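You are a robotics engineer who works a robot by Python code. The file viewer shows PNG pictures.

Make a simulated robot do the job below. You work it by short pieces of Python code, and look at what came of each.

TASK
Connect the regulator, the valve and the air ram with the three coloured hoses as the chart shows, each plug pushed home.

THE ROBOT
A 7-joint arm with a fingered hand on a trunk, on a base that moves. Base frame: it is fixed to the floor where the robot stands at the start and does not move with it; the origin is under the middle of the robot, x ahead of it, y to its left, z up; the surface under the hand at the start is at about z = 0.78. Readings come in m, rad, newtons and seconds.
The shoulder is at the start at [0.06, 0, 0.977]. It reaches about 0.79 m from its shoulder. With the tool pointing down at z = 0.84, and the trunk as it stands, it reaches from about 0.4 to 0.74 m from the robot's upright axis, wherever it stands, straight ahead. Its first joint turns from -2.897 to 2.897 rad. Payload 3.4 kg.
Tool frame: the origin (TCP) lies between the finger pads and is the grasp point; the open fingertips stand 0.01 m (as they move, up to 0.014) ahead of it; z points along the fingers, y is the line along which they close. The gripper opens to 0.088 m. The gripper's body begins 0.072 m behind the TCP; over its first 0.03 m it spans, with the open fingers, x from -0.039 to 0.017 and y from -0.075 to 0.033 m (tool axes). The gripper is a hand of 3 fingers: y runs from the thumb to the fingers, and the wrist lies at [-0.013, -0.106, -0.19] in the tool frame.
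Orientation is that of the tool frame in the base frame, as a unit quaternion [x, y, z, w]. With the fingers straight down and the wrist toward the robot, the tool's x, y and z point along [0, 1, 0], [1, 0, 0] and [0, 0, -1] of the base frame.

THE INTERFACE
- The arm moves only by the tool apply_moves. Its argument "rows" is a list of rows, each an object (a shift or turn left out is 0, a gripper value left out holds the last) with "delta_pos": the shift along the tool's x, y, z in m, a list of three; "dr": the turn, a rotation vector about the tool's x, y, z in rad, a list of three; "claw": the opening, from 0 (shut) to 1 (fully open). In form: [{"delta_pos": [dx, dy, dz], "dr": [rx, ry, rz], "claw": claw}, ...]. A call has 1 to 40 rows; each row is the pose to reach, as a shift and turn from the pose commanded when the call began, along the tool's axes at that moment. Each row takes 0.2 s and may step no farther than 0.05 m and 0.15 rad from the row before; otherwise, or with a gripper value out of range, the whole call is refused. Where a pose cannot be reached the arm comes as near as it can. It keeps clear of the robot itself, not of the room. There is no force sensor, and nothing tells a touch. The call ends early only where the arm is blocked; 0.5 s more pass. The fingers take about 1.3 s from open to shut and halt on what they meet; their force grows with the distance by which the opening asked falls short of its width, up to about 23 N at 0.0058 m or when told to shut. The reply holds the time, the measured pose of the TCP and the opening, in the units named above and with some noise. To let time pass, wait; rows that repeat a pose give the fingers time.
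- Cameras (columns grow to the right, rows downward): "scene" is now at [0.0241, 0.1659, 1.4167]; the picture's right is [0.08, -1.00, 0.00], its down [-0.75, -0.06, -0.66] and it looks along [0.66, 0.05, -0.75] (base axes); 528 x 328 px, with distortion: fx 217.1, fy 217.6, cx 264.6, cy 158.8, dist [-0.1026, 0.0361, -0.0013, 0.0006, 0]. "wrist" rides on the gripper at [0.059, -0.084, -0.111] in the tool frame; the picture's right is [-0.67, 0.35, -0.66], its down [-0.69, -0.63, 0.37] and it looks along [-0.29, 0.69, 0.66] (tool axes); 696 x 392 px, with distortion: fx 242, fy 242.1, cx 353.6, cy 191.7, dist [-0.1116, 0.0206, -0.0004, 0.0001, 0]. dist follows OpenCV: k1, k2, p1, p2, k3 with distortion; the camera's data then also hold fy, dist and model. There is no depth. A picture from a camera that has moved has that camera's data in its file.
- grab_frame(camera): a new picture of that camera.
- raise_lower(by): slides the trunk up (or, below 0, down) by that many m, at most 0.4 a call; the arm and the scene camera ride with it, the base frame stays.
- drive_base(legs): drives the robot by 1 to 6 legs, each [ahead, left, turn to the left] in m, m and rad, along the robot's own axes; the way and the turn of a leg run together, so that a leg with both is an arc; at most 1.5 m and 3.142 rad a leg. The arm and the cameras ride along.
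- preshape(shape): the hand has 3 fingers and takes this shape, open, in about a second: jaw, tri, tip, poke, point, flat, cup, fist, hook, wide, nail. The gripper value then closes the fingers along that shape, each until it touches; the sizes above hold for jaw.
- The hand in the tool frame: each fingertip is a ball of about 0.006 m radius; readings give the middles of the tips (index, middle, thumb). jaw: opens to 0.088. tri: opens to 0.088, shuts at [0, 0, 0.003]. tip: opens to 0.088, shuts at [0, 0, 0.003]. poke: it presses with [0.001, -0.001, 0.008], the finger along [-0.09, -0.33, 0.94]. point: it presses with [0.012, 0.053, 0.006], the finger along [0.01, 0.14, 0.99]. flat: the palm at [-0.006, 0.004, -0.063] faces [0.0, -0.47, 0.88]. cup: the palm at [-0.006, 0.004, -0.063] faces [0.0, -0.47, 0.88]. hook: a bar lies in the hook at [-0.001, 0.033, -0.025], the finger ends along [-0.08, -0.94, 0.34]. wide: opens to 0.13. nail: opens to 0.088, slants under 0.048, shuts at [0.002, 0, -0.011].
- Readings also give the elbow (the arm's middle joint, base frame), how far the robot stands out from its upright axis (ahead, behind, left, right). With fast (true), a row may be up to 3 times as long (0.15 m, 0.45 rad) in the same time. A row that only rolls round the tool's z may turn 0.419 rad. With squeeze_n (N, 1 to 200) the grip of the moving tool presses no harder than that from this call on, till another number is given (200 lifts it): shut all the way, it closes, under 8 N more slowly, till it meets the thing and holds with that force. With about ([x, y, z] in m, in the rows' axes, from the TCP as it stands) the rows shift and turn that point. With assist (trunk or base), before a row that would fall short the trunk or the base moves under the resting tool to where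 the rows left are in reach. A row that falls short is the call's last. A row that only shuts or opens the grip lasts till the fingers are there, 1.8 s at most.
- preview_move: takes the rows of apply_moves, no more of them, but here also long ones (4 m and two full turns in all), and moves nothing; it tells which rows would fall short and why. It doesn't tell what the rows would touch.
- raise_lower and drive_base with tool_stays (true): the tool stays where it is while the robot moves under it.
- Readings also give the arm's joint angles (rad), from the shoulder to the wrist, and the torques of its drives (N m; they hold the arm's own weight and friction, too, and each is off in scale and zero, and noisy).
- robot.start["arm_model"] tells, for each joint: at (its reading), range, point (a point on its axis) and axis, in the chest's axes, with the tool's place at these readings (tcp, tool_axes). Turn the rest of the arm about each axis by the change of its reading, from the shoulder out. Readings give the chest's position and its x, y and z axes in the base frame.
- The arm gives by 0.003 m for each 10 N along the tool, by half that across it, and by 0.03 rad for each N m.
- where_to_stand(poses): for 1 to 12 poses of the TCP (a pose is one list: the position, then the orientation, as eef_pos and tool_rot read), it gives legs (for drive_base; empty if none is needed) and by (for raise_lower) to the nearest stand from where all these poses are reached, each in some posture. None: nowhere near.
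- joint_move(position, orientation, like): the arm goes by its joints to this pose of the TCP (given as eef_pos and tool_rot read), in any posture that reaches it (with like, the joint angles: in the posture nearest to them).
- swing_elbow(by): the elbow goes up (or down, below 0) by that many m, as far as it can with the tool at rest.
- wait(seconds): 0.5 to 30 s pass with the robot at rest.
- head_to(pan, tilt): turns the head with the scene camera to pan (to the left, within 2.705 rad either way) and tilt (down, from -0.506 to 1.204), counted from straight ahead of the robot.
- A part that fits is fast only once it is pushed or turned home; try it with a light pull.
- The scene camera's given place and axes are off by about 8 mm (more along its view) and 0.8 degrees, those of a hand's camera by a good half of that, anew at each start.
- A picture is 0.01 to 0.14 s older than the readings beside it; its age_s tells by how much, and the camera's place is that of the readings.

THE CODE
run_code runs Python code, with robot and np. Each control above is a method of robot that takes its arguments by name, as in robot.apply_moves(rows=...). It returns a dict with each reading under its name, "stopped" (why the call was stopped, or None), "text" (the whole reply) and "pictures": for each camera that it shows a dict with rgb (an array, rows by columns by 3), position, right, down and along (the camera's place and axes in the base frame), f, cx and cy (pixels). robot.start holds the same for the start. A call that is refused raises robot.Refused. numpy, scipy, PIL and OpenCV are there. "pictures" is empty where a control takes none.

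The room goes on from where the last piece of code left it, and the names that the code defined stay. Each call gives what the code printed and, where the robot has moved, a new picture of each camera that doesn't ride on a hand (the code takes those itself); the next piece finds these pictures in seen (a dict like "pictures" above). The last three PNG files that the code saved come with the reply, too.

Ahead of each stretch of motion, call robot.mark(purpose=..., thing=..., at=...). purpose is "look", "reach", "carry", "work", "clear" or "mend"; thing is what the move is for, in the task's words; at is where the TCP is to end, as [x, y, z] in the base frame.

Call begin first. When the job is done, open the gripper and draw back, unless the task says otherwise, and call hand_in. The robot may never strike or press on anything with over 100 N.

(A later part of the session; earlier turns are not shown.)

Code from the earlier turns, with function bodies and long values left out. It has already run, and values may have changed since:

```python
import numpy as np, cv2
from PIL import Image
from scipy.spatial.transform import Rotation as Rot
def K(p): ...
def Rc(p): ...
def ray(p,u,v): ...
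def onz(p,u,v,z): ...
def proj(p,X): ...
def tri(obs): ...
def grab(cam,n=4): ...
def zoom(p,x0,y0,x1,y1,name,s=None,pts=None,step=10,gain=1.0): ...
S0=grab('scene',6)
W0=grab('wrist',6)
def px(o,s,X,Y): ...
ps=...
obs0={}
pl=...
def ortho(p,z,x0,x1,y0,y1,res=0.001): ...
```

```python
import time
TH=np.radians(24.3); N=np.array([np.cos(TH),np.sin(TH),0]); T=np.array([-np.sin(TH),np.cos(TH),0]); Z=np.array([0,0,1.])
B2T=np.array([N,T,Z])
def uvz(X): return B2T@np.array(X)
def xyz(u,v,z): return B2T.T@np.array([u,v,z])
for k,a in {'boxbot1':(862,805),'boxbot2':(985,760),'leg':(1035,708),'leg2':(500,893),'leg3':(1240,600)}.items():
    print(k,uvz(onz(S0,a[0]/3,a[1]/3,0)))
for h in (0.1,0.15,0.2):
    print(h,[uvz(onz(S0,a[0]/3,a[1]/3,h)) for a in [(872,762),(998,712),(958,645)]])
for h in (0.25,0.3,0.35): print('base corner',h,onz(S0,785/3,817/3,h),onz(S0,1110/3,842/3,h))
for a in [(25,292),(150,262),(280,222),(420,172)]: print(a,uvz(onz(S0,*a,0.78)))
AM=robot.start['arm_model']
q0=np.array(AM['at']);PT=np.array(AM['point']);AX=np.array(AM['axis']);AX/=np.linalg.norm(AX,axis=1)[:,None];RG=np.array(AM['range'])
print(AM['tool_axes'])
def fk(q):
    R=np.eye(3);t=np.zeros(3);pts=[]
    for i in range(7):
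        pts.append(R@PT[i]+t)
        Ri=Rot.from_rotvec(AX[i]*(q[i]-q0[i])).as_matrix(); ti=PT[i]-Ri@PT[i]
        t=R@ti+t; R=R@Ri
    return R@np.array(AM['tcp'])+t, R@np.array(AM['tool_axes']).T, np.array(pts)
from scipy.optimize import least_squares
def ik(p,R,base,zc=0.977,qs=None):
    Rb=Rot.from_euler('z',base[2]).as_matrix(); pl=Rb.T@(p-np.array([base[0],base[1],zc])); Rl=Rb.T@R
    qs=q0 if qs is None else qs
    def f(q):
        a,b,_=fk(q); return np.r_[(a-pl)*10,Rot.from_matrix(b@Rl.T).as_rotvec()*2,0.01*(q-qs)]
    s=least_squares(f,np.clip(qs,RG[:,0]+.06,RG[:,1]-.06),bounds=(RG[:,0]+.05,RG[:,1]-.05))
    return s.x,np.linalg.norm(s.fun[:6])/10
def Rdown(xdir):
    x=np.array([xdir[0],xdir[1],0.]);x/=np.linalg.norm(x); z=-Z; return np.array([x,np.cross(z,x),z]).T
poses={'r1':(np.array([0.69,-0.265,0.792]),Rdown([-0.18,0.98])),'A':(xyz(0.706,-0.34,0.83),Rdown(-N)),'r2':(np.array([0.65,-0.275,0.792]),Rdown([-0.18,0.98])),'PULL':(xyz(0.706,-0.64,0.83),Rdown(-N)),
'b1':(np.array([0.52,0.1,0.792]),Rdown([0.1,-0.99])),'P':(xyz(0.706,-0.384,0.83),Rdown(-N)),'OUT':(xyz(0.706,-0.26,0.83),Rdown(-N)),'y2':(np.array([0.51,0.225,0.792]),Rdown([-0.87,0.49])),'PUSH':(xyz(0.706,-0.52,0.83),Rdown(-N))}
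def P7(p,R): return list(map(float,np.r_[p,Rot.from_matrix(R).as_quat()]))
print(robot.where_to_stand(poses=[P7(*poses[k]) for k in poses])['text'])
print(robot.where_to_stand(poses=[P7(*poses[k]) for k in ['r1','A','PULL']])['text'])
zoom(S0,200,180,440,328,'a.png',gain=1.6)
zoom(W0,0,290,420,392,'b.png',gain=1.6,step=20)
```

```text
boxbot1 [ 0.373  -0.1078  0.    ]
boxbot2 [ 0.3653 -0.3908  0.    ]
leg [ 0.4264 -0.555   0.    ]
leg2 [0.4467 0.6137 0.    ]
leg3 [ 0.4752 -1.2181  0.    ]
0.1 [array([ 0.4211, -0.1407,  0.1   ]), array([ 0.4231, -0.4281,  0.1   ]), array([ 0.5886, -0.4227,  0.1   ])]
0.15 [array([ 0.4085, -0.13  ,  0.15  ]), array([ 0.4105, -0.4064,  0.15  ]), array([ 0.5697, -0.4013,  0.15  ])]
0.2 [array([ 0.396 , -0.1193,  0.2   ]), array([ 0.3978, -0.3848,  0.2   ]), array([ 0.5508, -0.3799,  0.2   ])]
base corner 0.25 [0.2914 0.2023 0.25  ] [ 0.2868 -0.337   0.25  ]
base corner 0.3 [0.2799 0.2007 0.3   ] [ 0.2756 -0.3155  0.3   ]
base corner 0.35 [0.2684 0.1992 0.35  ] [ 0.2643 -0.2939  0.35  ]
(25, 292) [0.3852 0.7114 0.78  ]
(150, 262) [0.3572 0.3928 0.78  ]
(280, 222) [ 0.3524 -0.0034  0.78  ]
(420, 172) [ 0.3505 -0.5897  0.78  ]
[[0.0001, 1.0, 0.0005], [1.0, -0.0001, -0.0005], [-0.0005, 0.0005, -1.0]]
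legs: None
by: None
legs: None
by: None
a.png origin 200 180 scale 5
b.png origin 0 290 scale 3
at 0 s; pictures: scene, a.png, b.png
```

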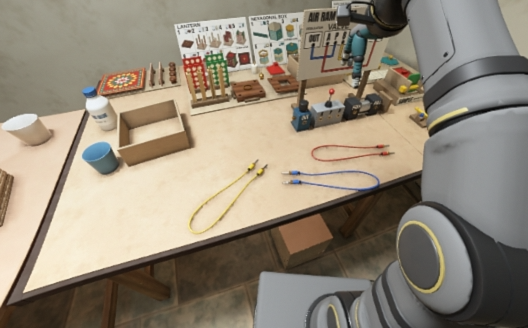

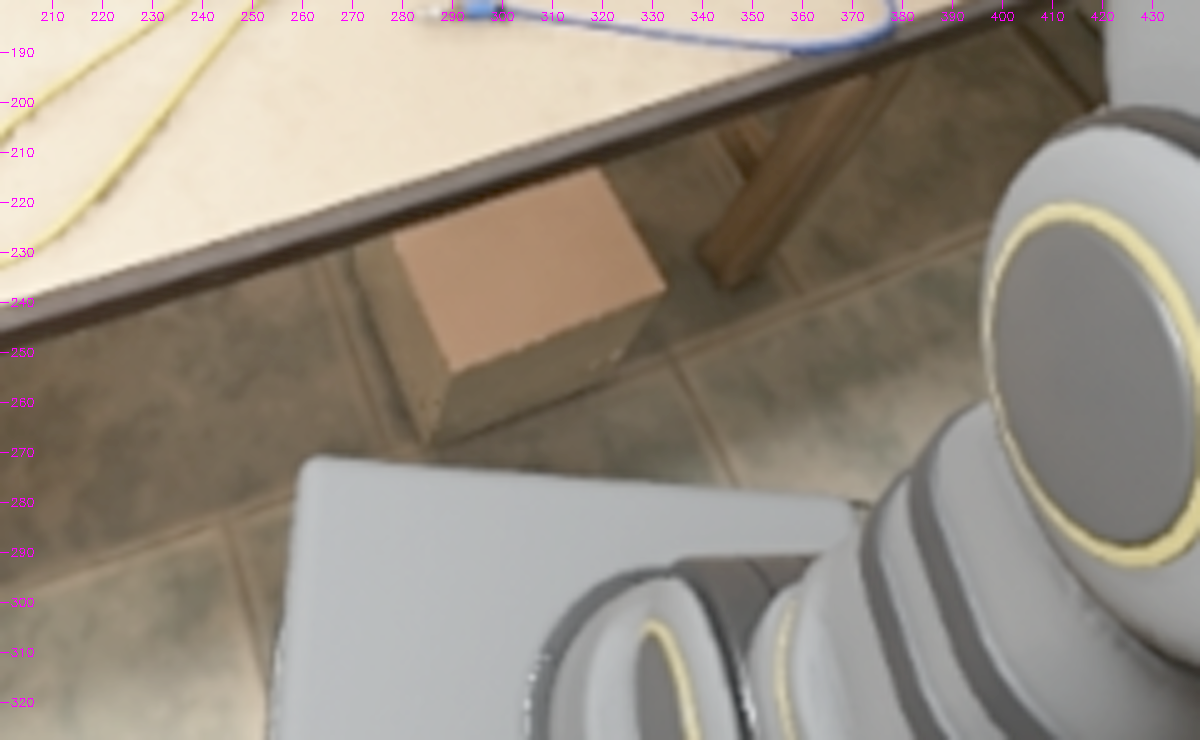

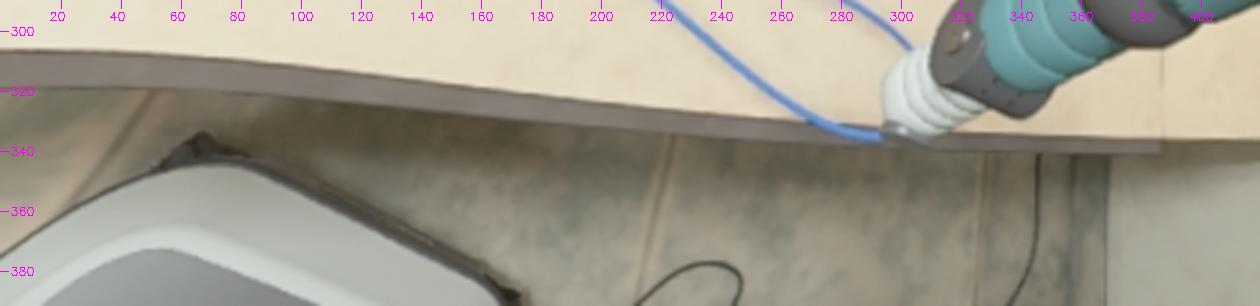

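```python
def Rgrip(a,mode,tilt,roll=0.):
    # a: plug direction; mode +1: plug along +x, -1: along -x; tilt: fingers lean toward the plug tip
    a=np.array(a,float);a/=np.linalg.norm(a); dn=-Z+a*(a@Z); dn/=np.linalg.norm(dn)
    t=np.radians(tilt); z=dn*np.cos(t)+a*np.sin(t); x=mode*(a*np.cos(t)-dn*np.sin(t))
    R=np.array([x,np.cross(z,x),z]).T
    return Rot.from_rotvec(a*np.radians(roll)).as_matrix()@R
G={'r1':([0.69,-0.265,0.792],[0.18,-0.98,0]),'r2':([0.65,-0.275,0.792],[0.18,-0.98,0]),'b1':([0.52,0.1,0.792],[-0.1,0.99,0]),'b2':([0.48,0.1,0.792],[-0.1,0.99,0]),'y2':([0.51,0.225,0.792],[0.87,-0.49,0])}
for k,v in {'OUT':-0.26,'A':-0.34,'P':-0.384,'B':-0.428,'PUSH':-0.519,'PULL':-0.64}.items(): G[k]=(xyz(0.712,v,0.83),N)
for vb in (-0.3,-0.45,-0.55):
    b=xyz(0.09,vb,0); base=(b[0],b[1],TH); print('vb',vb)
    for mode in (-1,1):
        for k,(p,a) in G.items():
            best=None
            for q7 in (-1.5,0,1.5):
                qs=np.array([0,0.7,0,1.0,0,0.5,q7]); q,e=ik(np.array(p),Rgrip(a,mode,20),base,1.05,qs)
                if best is None or e<best[1]-1e-4: best=(q,e)
            print(' ',mode,k,best[0].round(2),round(best[1],4))
for k in ['ball','c2','c3']:
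    for o in obs0[k]:
        oo,d=ray(*o); u={'ball':0.755,'c2':0.728,'c3':0.728}[k]; print(k,uvz(oo+d*(u-oo@N)/(d@N)))
oo,d=ray(W0,302,145);print('knob',uvz(oo+d*(0.755-oo@N)/(d@N)))
for nm,a,b in [('chart TL',px((290,0),11,155,108),px((330,10),6,462,62)),('chart BL',px((290,0),11,75,888),(321,107.5))]:
    X,e=tri([(S0,*a),(W0,*b)]);print(nm,uvz(X),e)
```

```text
vb -0.3
  -1 r1 [ 0.5   0.57  0.01  2.19  0.36 -0.36 -0.75] 0.0
  -1 r2 [ 0.56  0.5   0.02  2.35  0.23 -0.44 -0.66] 0.0
  -1 b1 [ 0.24  1.03  0.62  1.51  0.07  1.15 -2.74] 0.0
  -1 b2 [ 0.28  0.97  0.68  1.68  0.06  1.03 -2.7 ] 0.0
  -1 y2 [-0.32  0.84  0.52  1.81 -1.89  0.63  1.51] 0.0001
  -1 OUT [ 0.43  1.07  0.52  1.17  0.35  0.81 -2.12] 0.0
  -1 A [ 0.52  1.13  0.46  1.04  0.37  0.97 -2.22] 0.0
  -1 P [ 0.56  1.19  0.43  0.9   0.37  1.08 -2.25] 0.0
  -1 B [ 0.57  1.29  0.4   0.69  0.36  1.23 -2.27] 0.0
  -1 PUSH [ 0.62  1.51  0.41  0.24  0.31  1.44 -2.31] 0.0198
  -1 PULL [ 0.78  1.51  0.45  0.24  0.24  1.36 -2.44] 0.0691
  1 r1 [ 0.43  1.16  0.15  1.06 -0.46  1.6  -2.95] 0.0
  1 r2 [ 0.39  1.    0.04  1.36 -0.38  1.44 -2.95] 0.0
  1 b1 [-0.03  0.6   0.48  2.34  0.75 -0.64 -0.03] 0.0
  1 b2 [-0.14  0.57  0.5   2.42  0.82 -0.71  0.04] 0.0
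  1 y2 [-0.74  1.56  0.13  0.24 -0.35  1.92 -2.92] 0.0311
  1 OUT [ 0.01  1.06  0.5   1.22  1.85 -1.22 -0.53] 0.0
  1 A [ 0.14  0.98  0.42  1.34  1.85 -1.07 -0.58] 0.0
  1 P [ 0.22  0.96  0.39  1.36  1.84 -1.   -0.63] 0.0
  1 B [ 0.3   0.96  0.37  1.36  1.82 -0.93 -0.68] 0.0
  1 PUSH [ 0.48  1.    0.39  1.28  1.79 -0.84 -0.84] 0.0
  1 PULL [ 0.05  1.32 -0.89  0.95  0.5   0.57  1.19] 0.0
vb -0.45
  -1 r1 [-0.11  0.51 -0.1   2.34  0.97 -0.48 -0.87] 0.0
  -1 r2 [-0.09  0.44 -0.05  2.5   0.9  -0.56 -0.77] 0.0
  -1 b1 [-0.14  1.19  0.62  1.16  0.11  1.14 -2.51] 0.0
  -1 b2 [-0.13  1.13  0.68  1.33  0.1   1.02 -2.46] 0.0
  -1 y2 [-1.38  1.26 -0.76  1.12  0.24  0.45  0.32] 0.0
  -1 OUT [ 0.14  1.08  0.53  1.15  0.29  0.63 -1.86] 0.0
  -1 A [ 0.31  1.06  0.54  1.21  0.33  0.7  -2.01] 0.0
  -1 P [ 0.39  1.06  0.53  1.19  0.34  0.77 -2.08] 0.0
  -1 B [ 0.45  1.08  0.51  1.15  0.36  0.84 -2.14] 0.0
  -1 PUSH [ 0.55  1.16  0.44  0.96  0.37  1.04 -2.24] 0.0
  -1 PULL [ 0.58  1.51  0.39  0.24  0.33  1.45 -2.27] 0.0096
  1 r1 [ 0.14  1.04  0.13  1.29 -0.25  1.54 -2.71] 0.0
  1 r2 [ 0.16  0.91  0.15  1.54 -0.26  1.42 -2.66] 0.0
  1 b1 [-1.65  1.02 -0.89  1.93  1.18  0.1   0.5 ] 0.0001
  1 b2 [-0.56  0.77  0.46  1.97  1.34 -0.78 -0.27] 0.0
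  1 y2 [-0.87  1.53  0.38  0.24 -0.51  1.72 -2.77] 0.1075
  1 OUT [-0.33  1.48  0.91  0.51  1.52 -1.6  -0.65] 0.0
  1 A [-0.11  1.19  0.61  1.02  1.79 -1.38 -0.52] 0.0
  1 P [-0.04  1.1   0.53  1.15  1.84 -1.28 -0.52] 0.0
  1 B [ 0.04  1.04  0.48  1.25  1.85 -1.19 -0.54] 0.0
  1 PUSH [ 0.19  0.96  0.4   1.36  1.84 -1.02 -0.61] 0.0
  1 PULL [ 0.42  0.98  0.38  1.32  1.8  -0.86 -0.78] 0.0
vb -0.55
  -1 r1 [-1.34  0.94 -1.01  2.27  1.    0.07 -0.2 ] 0.0
  -1 r2 [-1.5   0.91 -1.04  2.41  1.09  0.04 -0.21] 0.0
  -1 b1 [-0.52  1.46  0.5   0.51  0.21  1.35 -2.38] 0.0001
  -1 b2 [-0.48  1.34  0.58  0.81  0.16  1.17 -2.34] 0.0
  -1 y2 [-1.1   1.58 -0.29  0.24 -0.37  0.83  0.6 ] 0.0219
  -1 OUT [-0.14  1.18  0.44  0.92  0.26  0.62 -1.65] 0.0
  -1 A [ 0.08  1.1   0.51  1.12  0.29  0.62 -1.82] 0.0
  -1 P [ 0.19  1.07  0.54  1.18  0.3   0.64 -1.9 ] 0.0
  -1 B [ 0.29  1.06  0.54  1.2   0.32  0.69 -1.98] 0.0
  -1 PUSH [ 0.44  1.07  0.51  1.16  0.35  0.83 -2.13] 0.0
  -1 PULL [ 0.56  1.2   0.43  0.88  0.37  1.1  -2.26] 0.0
  1 r1 [-0.01  1.07  0.21  1.25 -0.18  1.57 -2.52] 0.0
  1 r2 [ 0.01  0.95  0.25  1.5  -0.18  1.44 -2.47] 0.0
  1 b1 [-0.61  1.03  0.56  1.51  1.48 -0.89 -0.59] 0.0
  1 b2 [-0.68  1.02  0.58  1.53  1.5  -0.95 -0.54] 0.0
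  1 y2 [-0.92  1.53  0.57  0.24 -0.65  1.54 -2.69] 0.1626
  1 OUT [-0.57  1.58  1.05  0.24  1.39 -1.57 -0.67] 0.0358
  1 A [-0.46  1.59  1.07  0.24  1.35 -1.62 -0.75] 0.0038
  1 P [-0.24  1.37  0.78  0.73  1.66 -1.54 -0.57] 0.0
  1 B [-0.13  1.22  0.64  0.97  1.77 -1.42 -0.53] 0.0
  1 PUSH [ 0.02  1.05  0.49  1.24  1.85 -1.2  -0.53] 0.0
  1 PULL [ 0.23  0.96  0.39  1.37  1.84 -0.99 -0.63] 0.0
ball [ 0.755  -0.3917  0.9311]
ball [ 0.755  -0.3822  0.9436]
c2 [ 0.728  -0.3232  0.8571]
c2 [ 0.728  -0.3157  0.8712]
c3 [ 0.728  -0.4624  0.8562]
c3 [ 0.728  -0.452   0.8725]
knob [ 0.755  -0.2555  0.9138]
chart TL [ 0.77   -0.2279  1.2415] [0.0027, 0.0027]
chart BL [ 0.8495 -0.2672  0.9557] [0.0058, 0.0058]
at 0 s; pictures: none, as the robot has not moved
```

```python
im=ortho(W0,0.0,-0.3,0.9,-1.2,0.4,res=0.0015)
b=xyz(0.09,-0.5,0)
for c,h in [((0,0),0),(b[:2],TH)]:
    pts=[np.array(c)+Rot.from_euler('z',h).as_matrix()[:2,:2]@np.array(s)*0.245 for s in [(1,1),(1,-1),(-1,-1),(-1,1)]]
    cv2.polylines(im,[np.array([[(0.4-p[1])/0.0015,(0.9-p[0])/0.0015] for p in pts]).astype(np.int32)],True,(0,255,0),1)
Image.fromarray(im).save('a.png')
```

```text
at 0 s; pictures: a.png
```

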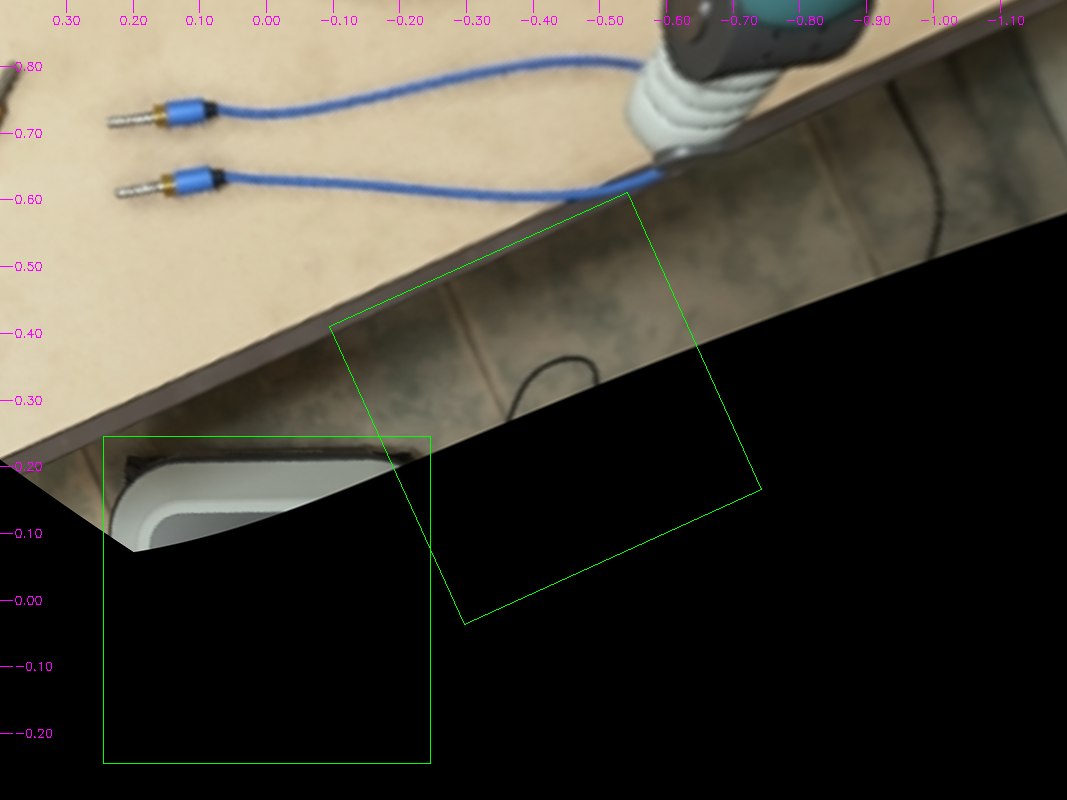

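```python
for tl in (10,15,20,25):
  for ks in (['r1','A','PULL'],['r1','A','PULL','b1','OUT','y2']):
    r=robot.where_to_stand(poses=[P7(np.array(G[k][0]),Rgrip(G[k][1],-1,tl)) for k in ks]); print(tl,len(ks),r['text'].replace('\n',' '))
print(b)
```

```text
10 3 legs: [[0.375, -0.45, 0.0], [0.0, 0.0, 0.262]] by: 0.1
10 6 legs: None by: None
15 3 legs: [[0.375, -0.45, 0.0], [0.0, 0.0, 0.262]] by: 0.1
15 6 legs: None by: None
20 3 legs: [[0.375, -0.45, 0.0], [0.0, 0.0, 0.262]] by: 0.1
20 6 legs: None by: None
25 3 legs: [[0.375, -0.45, 0.0], [0.0, 0.0, 0.262]] by: 0.1
25 6 legs: None by: None
[ 0.2878 -0.4187  0.    ]
at 0 s; pictures: scene
```

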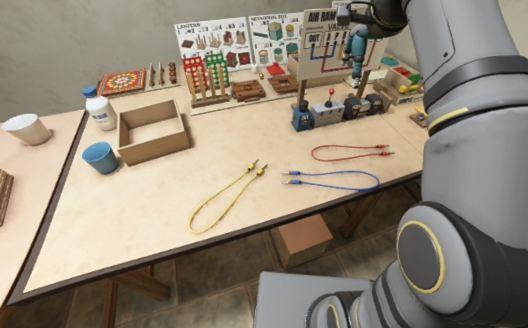

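```python
ST={'r':robot.start}
def pose(r=None):
    r=r or ST['r']; return np.array(r['eef_pos'],float),Rot.from_quat(r['tool_rot']).as_matrix()
def leg_to(u,v,th):
    x,y,h=ST['r']['robot x, y, heading']; D=Rot.from_euler('z',-h).as_matrix()@(xyz(u,v,0)-np.array([x,y,0])); d=th-h
    w=Rot.from_euler('z',-d/2).as_matrix()@D/np.sinc(d/2/np.pi); return [float(w[0]),float(w[1]),float(d)]
W0['tool']=pose()
lg=leg_to(0.095,-0.52,TH); print(lg)
robot.mark(purpose='reach',thing='red hose',at=list(map(float,xyz(0.56,-0.495,1.21))))
r=robot.drive_base(legs=[lg]); ST['r']=r; print(r['text']); print(uvz(list(r['robot x, y, heading'][:2])+[0]))
S1=grab('scene',6); W1=grab('wrist',6); W1['tool']=pose()
zoom(W1,0,0,696,392,'a.png',s=2,step=50); zoom(S1,0,0,528,328,'b.png',s=3,step=50)
```

```text
[0.2011898296376071, -0.4919823688711469, 0.4211150082346221]
clock: 3.2
eef_pos: [0.7075, -0.2152, 1.2101]
tool_rot: [0.539, 0.842, -0.001, 0.001]
finger_gap: 0.0877
shape: jaw
fingertips: [[0.0047, 0.0493, 0.0024], [-0.0087, 0.049, 0.0025], [0.0004, -0.05, 0.0008]]
joint angles: [-0.084, -0.005, -0.042, 1.136, -0.026, 1.365, 0.038]
joint torques: [0.28, -6.39, -0.02, -4.25, 0.07, -0.46, 0.09]
elbow: [0.381, -0.391, 1.2388]
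trunk travel left (down, up): [-0.45, 0.14]
robot x, y, heading: [0.2976, -0.4331, 0.429]
stands out: [0.528, 0.278, 0.265, 0.278]
chest position: [0.2951, -0.434, 0.9754]
chest axes: [[0.9074, 0.4202, 0.0005], [-0.4202, 0.9074, -0.0007], [-0.0008, 0.0005, 1.0]]
head pan, tilt: [0.082, 0.852]
[ 0.093  -0.5172  0.    ]
a.png origin 0 0 scale 2
b.png origin 0 0 scale 3
at 3 s; pictures: scene, a.png, b.png
```

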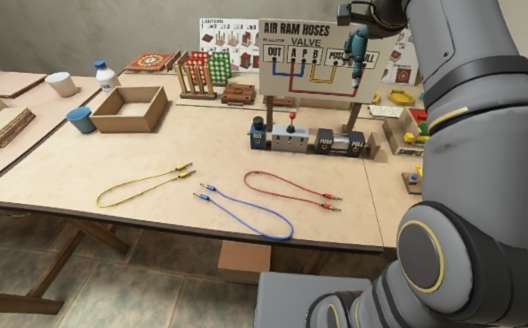

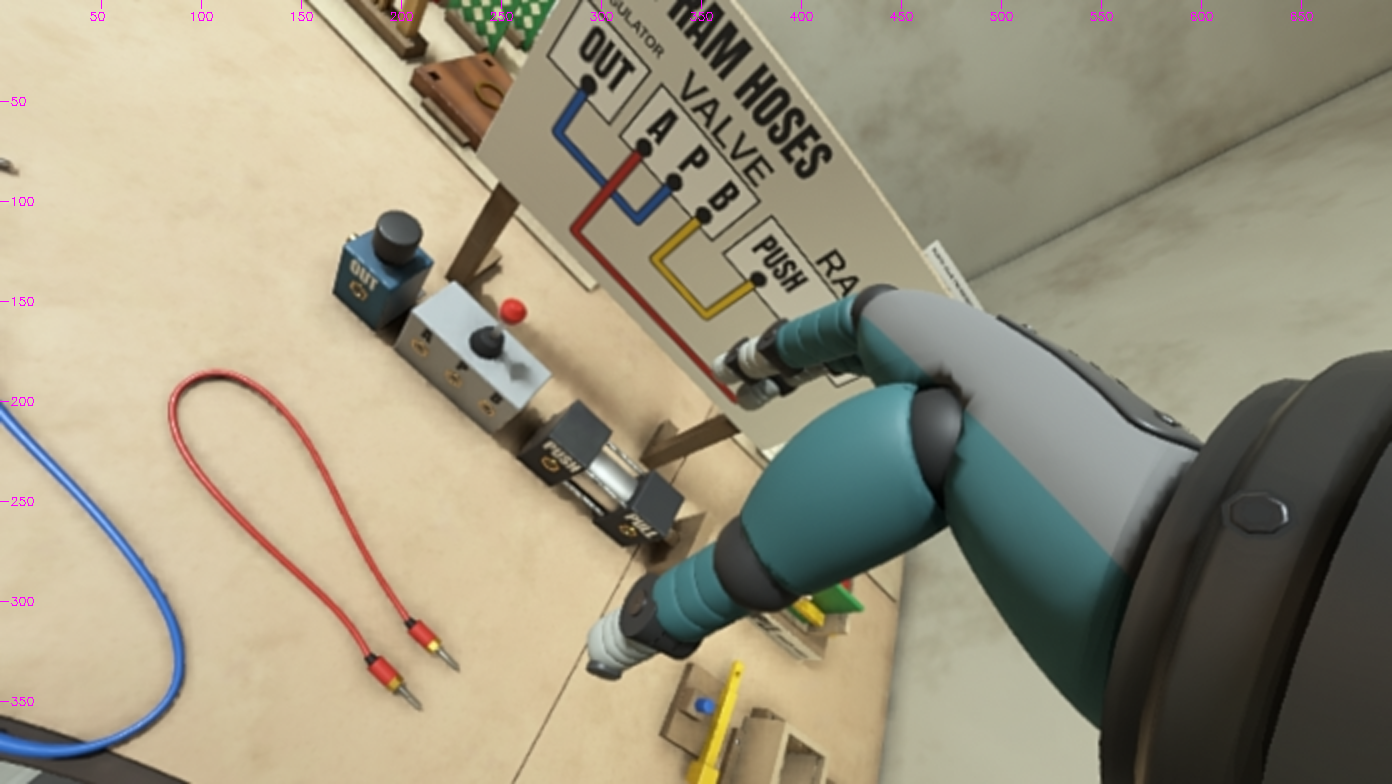

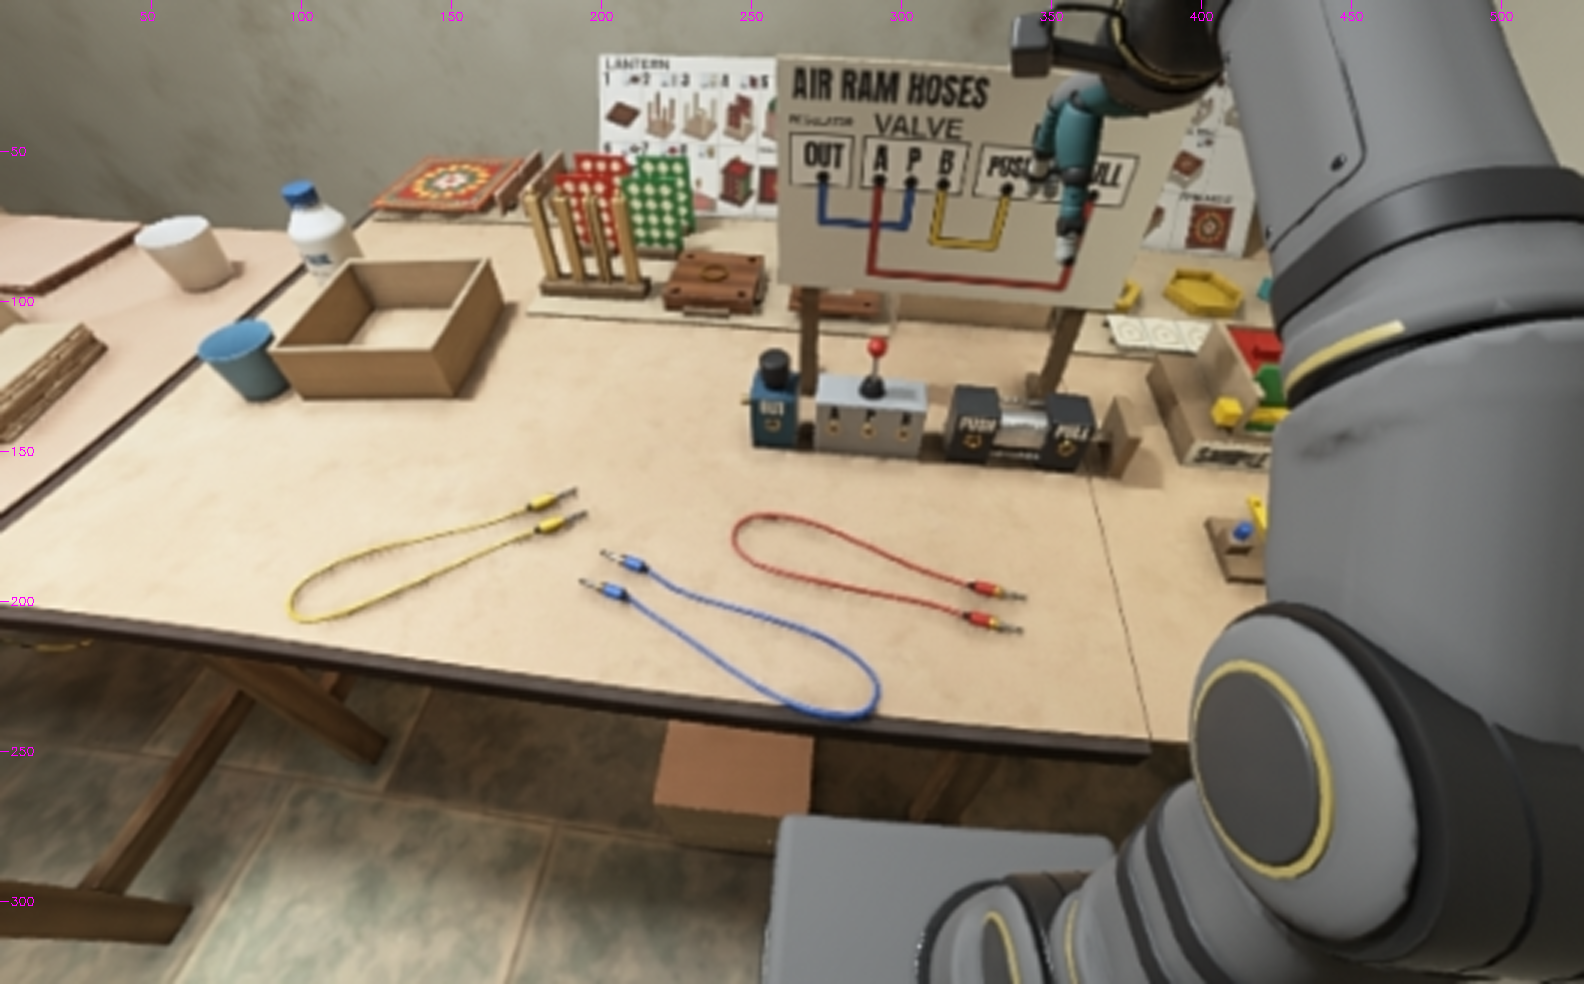

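```python
zoom(W1,160,100,345,285,'a.png',s=6,gain=1.3)
zoom(W1,170,300,240,365,'b.png',s=14)
zoom(S1,240,105,385,165,'c.png',s=10,gain=1.3)
```

```text
a.png origin 160 100 scale 6
b.png origin 170 300 scale 14
c.png origin 240 105 scale 10
at 3 s; pictures: a.png, b.png, c.png
```

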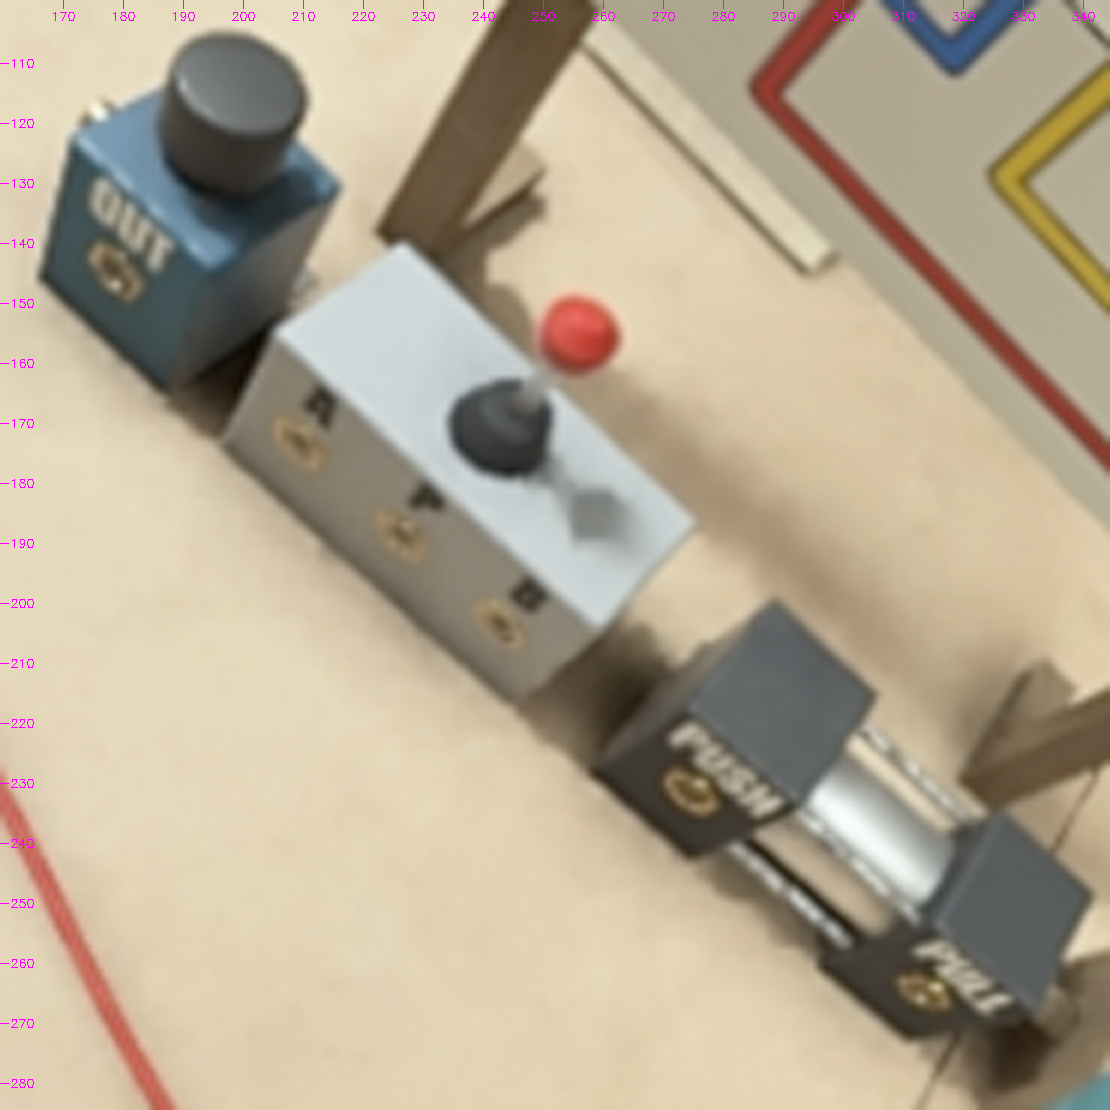

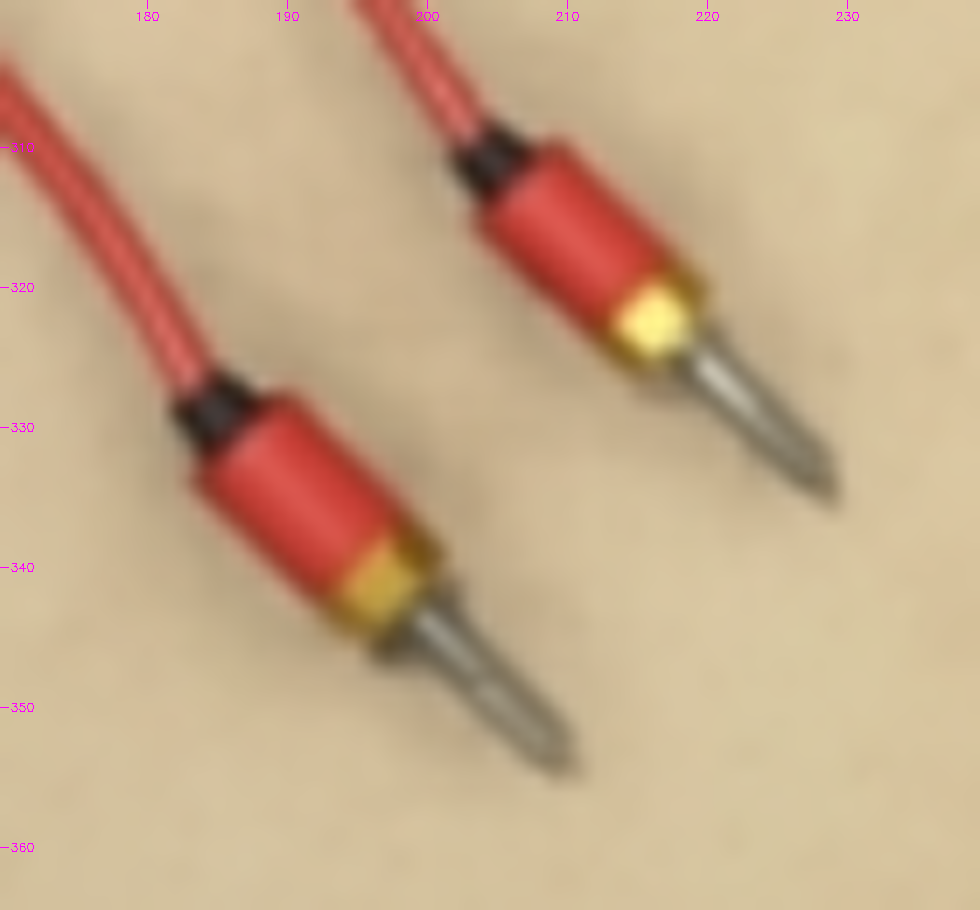

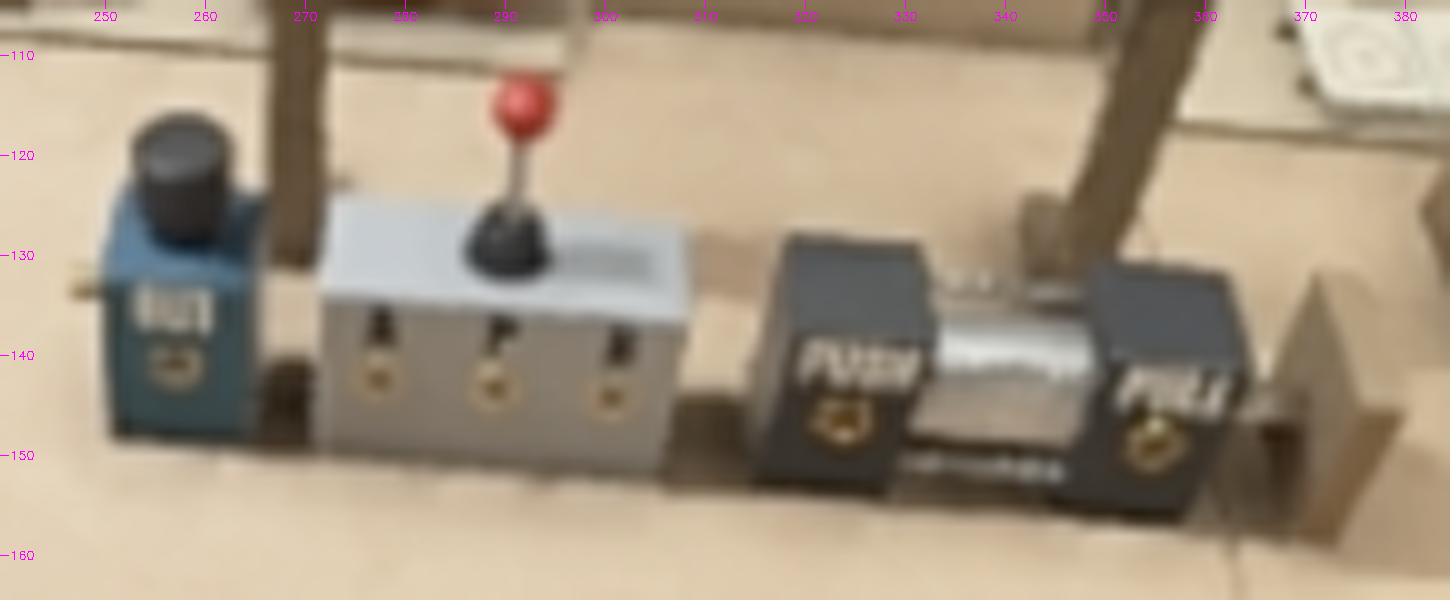

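```python
ps_=[robot.grab_frame(camera='wrist') for i in range(6)]
print(ps_[0]['text'],ps_[0]['taken'])
print(np.array([np.r_[q['pictures']['wrist']['position'],q['pictures']['wrist']['along']] for q in ps_]))
V={'S0':S0,'W0':W0,'S1':S1,'W1':W1}
OB=[]  # (view, landmark, u, v, sigma)
for k,o in obs0.items():
    OB.append(('S0',k,o[0][1],o[0][2],0.5)); OB.append(('W0',k,o[1][1],o[1][2],0.5))
def add(view,o,s,d,sg=0.5):
    for k,a in d.items(): OB.append((view,k,*px(o,s,*a),sg))
add('W1',(160,100),6,{'OUT':(115,272),'A':(299,444),'P':(399,533),'B':(499,623),'PUSH':(691,790),'PULL':(924,991),'ball':(579,335),'c1':(38,277),'c2':(274,331),'c3':(599,627),'c4':(220,443),'c5':(518,704)})
add('S1',(240,105),10,{'OUT':(175,365),'A':(379,377),'P':(496,386),'B':(611,396),'PUSH':(842,419),'PULL':(1152,446),'ball':(524,105),'c1':(110,438),'c2':(322,295),'c3':(688,322),'c4':(318,452),'c5':(662,472)})
add('W1',(170,300),14,{'r1tip':(828,492),'r1back':(478,146),'r2tip':(567,764),'r2back':(199,396)},0.8)
add('S0',(235,130),8,{'r1tip':(1235,125),'r1back':(1130,133),'r2tip':(1277,184),'r2back':(1167,191)},0.8)
def corr(p,e,pv=None):
    q=dict(p); R=Rc(p); t=np.array(p['position'],float)+R@e[:3]; R=R@Rot.from_rotvec(e[3:6]).as_matrix()
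    if pv is not None: t=t+pv[:3]; R=Rot.from_rotvec(pv[3:]).as_matrix()@R
    q['position']=t; q['right'],q['down'],q['along']=R.T; return q
CAL={'W':np.zeros(6),'S':np.zeros(6)}; LM={}; PV={}
def BA(extra=None,verbose=True):
    views=sorted({o[0] for o in OB}); names=sorted({o[1] for o in OB if len({x[0] for x in OB if x[1]==o[1]})>1})
    ob=[o for o in OB if o[1] in names]
    X0=[LM[n] if n in LM else tri([(V[o[0]],o[2],o[3]) for o in ob if o[1]==n])[0] for n in names]
    byv={v:[o for o in ob if o[0]==v] for v in views}
    idx={v:[names.index(o[1]) for o in byv[v]] for v in views}
    uv={v:np.array([[o[2],o[3],o[4]] for o in byv[v]]) for v in views}
    nv=len(views)
    def unpack(x): return x[:6],x[6:12],x[12:12+6*nv].reshape(-1,6),x[12+6*nv:].reshape(-1,3)
    def f(x,ret=False):
        w,s,pv,X=unpack(x); res=[w[:3]/0.003,w[3:]/0.005,s[:3]/0.006,s[3:]/0.009]; det={}
        for i,v in enumerate(views):
            k=3. if v in('S0','W0') else 1.
            res+= [pv[i,:3]/(0.0003*k),pv[i,3:]/(0.0012*k**.5)]
            if not idx[v]: continue
            e=np.atleast_2d(proj(corr(V[v],w if v[0]=='W' else s,pv[i]),X[idx[v]]))-uv[v][:,:2]; det[v]=e
            res.append((e/uv[v][:,2:]).ravel())
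        if extra: res.append(extra(dict(zip(names,X))))
        return det if ret else np.concatenate(res)
    x0=np.r_[CAL['W'],CAL['S'],np.concatenate([PV.get(v,np.zeros(6)) for v in views]),np.ravel(X0)]
    s=least_squares(f,x0,loss='soft_l1',f_scale=2,x_scale=0.001)
    w,sc,pv,X=unpack(s.x); CAL['W']=w;CAL['S']=sc; LM.update(dict(zip(names,X))); PV.update(dict(zip(views,pv)))
    sd=np.sqrt(np.diag(np.linalg.pinv(s.jac.T@s.jac))); sw,ss,_,sX=unpack(sd)
    print('W',w,sw);print('S',sc)
    det=f(s.x,True)
    for v in det: print(v,'rms %.2f'%np.sqrt((det[v]**2).mean()),[(o[1],e.round(1).tolist()) for o,e in zip(byv[v],det[v]) if np.abs(e).max()>2*o[4]],(PV[v]*1000).round(1) if verbose==2 else '')
    if verbose:
        for n,x,e in zip(names,X,sX): print(n,uvz(x),(e*1000).round(1))
BA()
```

```text
taken 
[[ 0.6057 -0.1976  1.3217  0.7499  0.0326 -0.6608]
 [ 0.6057 -0.1976  1.3217  0.7499  0.0326 -0.6608]
 [ 0.6057 -0.1976  1.3217  0.7499  0.0326 -0.6608]
 [ 0.6057 -0.1976  1.3217  0.7499  0.0326 -0.6608]
 [ 0.6057 -0.1976  1.3217  0.7499  0.0326 -0.6608]
 [ 0.6057 -0.1976  1.3217  0.7499  0.0326 -0.6608]]
W [ 0.0013  0.0004  0.0026 -0.0068  0.0052  0.0055] [0.0028 0.0028 0.0029 0.0049 0.0044 0.005 ]
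S [ 0.0015 -0.0008 -0.0042  0.0044 -0.0009 -0.0087]
S0 rms 0.25 [('c5', [0.2, -1.1])] 
S1 rms 0.16 [] 
W0 rms 0.16 [] 
W1 rms 0.11 [] 
A [ 0.7225 -0.3451  0.8303] [3.  3.3 5.4]
B [ 0.7228 -0.4349  0.8285] [3.2 3.4 5.7]
OUT [ 0.7231 -0.2649  0.8292] [2.9 3.3 5.2]
P [ 0.7221 -0.3896  0.8301] [3.  3.4 5.5]
PULL [ 0.7198 -0.6456  0.8297] [4.2 4.  6.8]
PUSH [ 0.7225 -0.5257  0.8276] [3.5 3.6 6.1]
b1back [ 0.5098 -0.1475  0.7865] [3.8 3.4 7.3]
b1tip [ 0.5297 -0.0832  0.7883] [3.7 3.4 7.1]
b2back [ 0.4706 -0.1351  0.7863] [3.7 3.5 7. ]
b2tip [ 0.4893 -0.0697  0.7875] [3.6 3.5 6.9]
ball [ 0.7541 -0.3907  0.9409] [2.9 3.1 4.9]
c1 [ 0.7251 -0.2365  0.7828] [3.1 3.4 5.6]
c2 [ 0.7238 -0.321   0.8712] [2.8 3.2 5.1]
c3 [ 0.7243 -0.459   0.8703] [3.1 3.3 5.5]
c4 [ 0.7234 -0.3208  0.7869] [3.1 3.5 5.7]
c5 [ 0.7218 -0.4611  0.7902] [3.4 3.6 6.2]
r1back [ 0.5272 -0.5146  0.79  ] [3.6 4.1 7.4]
r1tip [ 0.5166 -0.5815  0.7845] [3.8 4.6 7.9]
r2back [ 0.487  -0.5061  0.7896] [3.5 4.1 7.1]
r2tip [ 0.4745 -0.5726  0.7845] [3.7 4.6 7.5]
y1back [0.5792 0.0275 0.7966] [3.7 3.8 7. ]
y1tip [ 0.6214 -0.0242  0.786 ] [4.1 3.8 7.7]
y2back [0.5451 0.0046 0.7986] [3.6 3.7 6.9]
y2tip [ 0.5848 -0.0488  0.7882] [3.9 3.6 7.4]
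at 3 s; pictures: none, as the robot has not moved
```

```python
from scipy.spatial.transform import Slerp
CT=[]
def note_ct(w,r):
    p,R=pose(r); CT.append(np.r_[R.T@(np.array(w['position'])-p),Rot.from_matrix(R.T@Rc(w)).as_rotvec()])
note_ct(W0,robot.start); note_ct(W1,ST['r']); print(np.array(CT), ST['r']['eef_pos'],ST['r']['tool_rot'])
TCT=np.array([0.059,-0.0843,-0.111]); RCT=Rot.from_rotvec(np.mean(CT,0)[3:]).as_matrix(); print(RCT.T)
def toolof(w):
    R=Rc(w)@RCT.T; return np.array(w['position'])-R@TCT,R
def here():
    return toolof(robot.grab_frame(camera='wrist')['pictures']['wrist'])
def mkrows(way,claw=None,v=0.04,w=0.13,start=None,ease=True):
    # way: list of (p,R) ; smooth path through the way points
    p0,R0=start or here(); P=np.array([p0]+[a for a,b in way]); RR=Rot.from_matrix([R0]+[b for a,b in way])
    seg=[max(np.linalg.norm(P[i+1]-P[i])/v,(RR[i].inv()*RR[i+1]).magnitude()/w,1e-6) for i in range(len(way))]
    s=np.r_[0,np.cumsum(seg)]; L=s[-1]
    from scipy.interpolate import PchipInterpolator as PI
    fp=PI(s,P) ; fr=Slerp(s,RR)
    n=max(1,int(np.ceil(L)))
    while True:
        t=np.arange(1,n+1)/n
        if ease and n>=4:
            vv=np.minimum(1,np.minimum(np.arange(1,n+1),np.arange(n,0,-1))/2.5); t=np.cumsum(vv)/vv.sum()
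        ss=np.clip(t*L,0,L); pp=fp(ss); rr=fr(ss)
        dp=np.linalg.norm(np.diff(np.vstack([p0,pp]),axis=0),axis=1).max()
        ra=Rot.concatenate([RR[0]]+list(rr)); da=(ra[:-1].inv()*ra[1:]).magnitude().max()
        if dp<=min(0.049,v*1.15) and da<=min(0.147,w*1.15): break
        n+=1
    rows=[]
    for i in range(n):
        row={'delta_pos':list(map(float,R0.T@(pp[i]-p0))),'dr':list(map(float,Rot.from_matrix(R0.T@rr[i].as_matrix()).as_rotvec()))}
        if claw is not None: row['claw']=float(claw)
        rows.append(row)
    return rows
def brief(r):
    print('t',r['clock'],'stopped',r['stopped'],'gap',r['finger_gap'],'q',r['joint angles'],'tq',r['joint torques'])
def go(way,claw=None,v=0.04,w=0.13,ease=True,check=True,**kw):
    rows=mkrows(way,claw,v,w,ease=ease)
    r=robot.apply_moves(rows=rows,**kw); ST['r']=r; brief(r)
    wp=robot.grab_frame(camera='wrist')['pictures']['wrist']; note_ct(wp,r); p,R=toolof(wp)
    print(len(rows),'rows; at',uvz(p),'err mm',(uvz(p-way[-1][0])*1000).round(1),'deg',np.degrees(B2T@Rot.from_matrix(R@way[-1][1].T).as_rotvec()).round(2))
    if r['stopped']: print(r['text'])
    return r
def prev(way):
    print(robot.preview_move(rows=mkrows(way,v=0.049,w=0.145,ease=False)[:40])['text'])
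def prevlong(way):
    p0,R0=here(); print(robot.preview_move(rows=[{'delta_pos':list(map(float,R0.T@(p-p0))),'dr':list(map(float,Rot.from_matrix(R0.T@R).as_rotvec()))} for p,R in way])['text'])
def look(name,n=4,s=2):
    w=grab('wrist',n); w['tool']=toolof(w); w['r']=ST['r']; V[name]=w; return w
def C(name): return corr(V[name],CAL[name[0]],PV.get(name))
a=LM['r1tip']-LM['r1back'];a[2]=0;a/=np.linalg.norm(a)
g=LM['r1back']+a*0.018; g[2]=0.792
for tl in (15,20):
    Rg=Rgrip(a,-1,tl); Ri=Rgrip(N,-1,tl)
    prevlong([(g+Z*0.12,Rg),(g,Rg),(g+Z*0.06,Rg),(xyz(0.62,-0.345,0.85),Ri),(xyz(0.705,-0.345,0.83),Ri),(xyz(0.62,-0.645,0.85),Ri),(xyz(0.705,-0.645,0.83),Ri),(xyz(0.62,-0.265,0.85),Ri),(xyz(0.705,-0.265,0.83),Ri)])
```

```text
[[ 0.0565 -0.0853 -0.1101 -0.7239  0.8161  2.281 ]
 [ 0.0583 -0.0851 -0.1117 -0.7225  0.8188  2.2818]] [0.7075, -0.2152, 1.2101] [0.539, 0.842, -0.001, 0.001]
[[-0.6695  0.3506 -0.6548]
 [-0.6867 -0.6282  0.3657]
 [-0.2832  0.6946  0.6614]]
every row is in reach
fingertips at the last pose, as now bent (base frame): [[0.728, 0.092, 0.827], [0.74, 0.099, 0.83], [0.773, 0.004, 0.83]]
every row is in reach
fingertips at the last pose, as now bent (base frame): [[0.728, 0.093, 0.827], [0.74, 0.099, 0.831], [0.773, 0.004, 0.83]]
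at 3 s; pictures: scene
```

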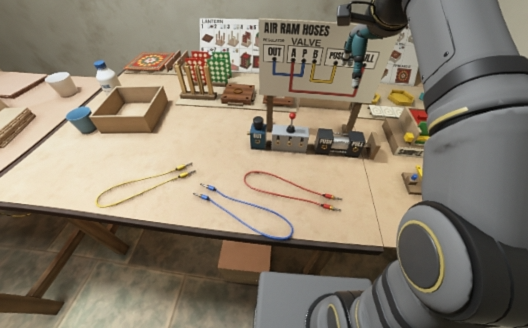

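```python
Rg=Rgrip(a,-1,15)
robot.mark(purpose='reach',thing='red hose plug',at=list(map(float,g)))
r=go([(g+Z*0.11,Rg)],claw=0.34); print(r['fingertips'])
w=look('W2'); 
zoom(w,0,0,696,392,'a.png',s=2,step=50)
c=proj(C('W2'),(LM['r1tip']+LM['r2back'])/2); zoom(w,c[0]-60,c[1]-55,c[0]+60,c[1]+55,'b.png')
```

```text
t 6.1 stopped None gap 0.0294 q [0.086, -0.119, 0.199, 2.299, -0.789, 0.504, 0.815] tq [0.48, -4.87, -0.34, -4.84, 0.02, -0.24, 0.03]
9 rows; at [ 0.5241 -0.534   0.9019] err mm [-0.3 -1.6 -0.1] deg [ 0.06  0.04 -0.14]
[[0.0052, 0.0202, 0.0036], [-0.009, 0.0213, 0.0034], [0.0003, -0.0215, 0.0033]]
a.png origin 0 0 scale 2
b.png origin 180 217 scale 9
at 6 s; pictures: scene, a.png, b.png
```

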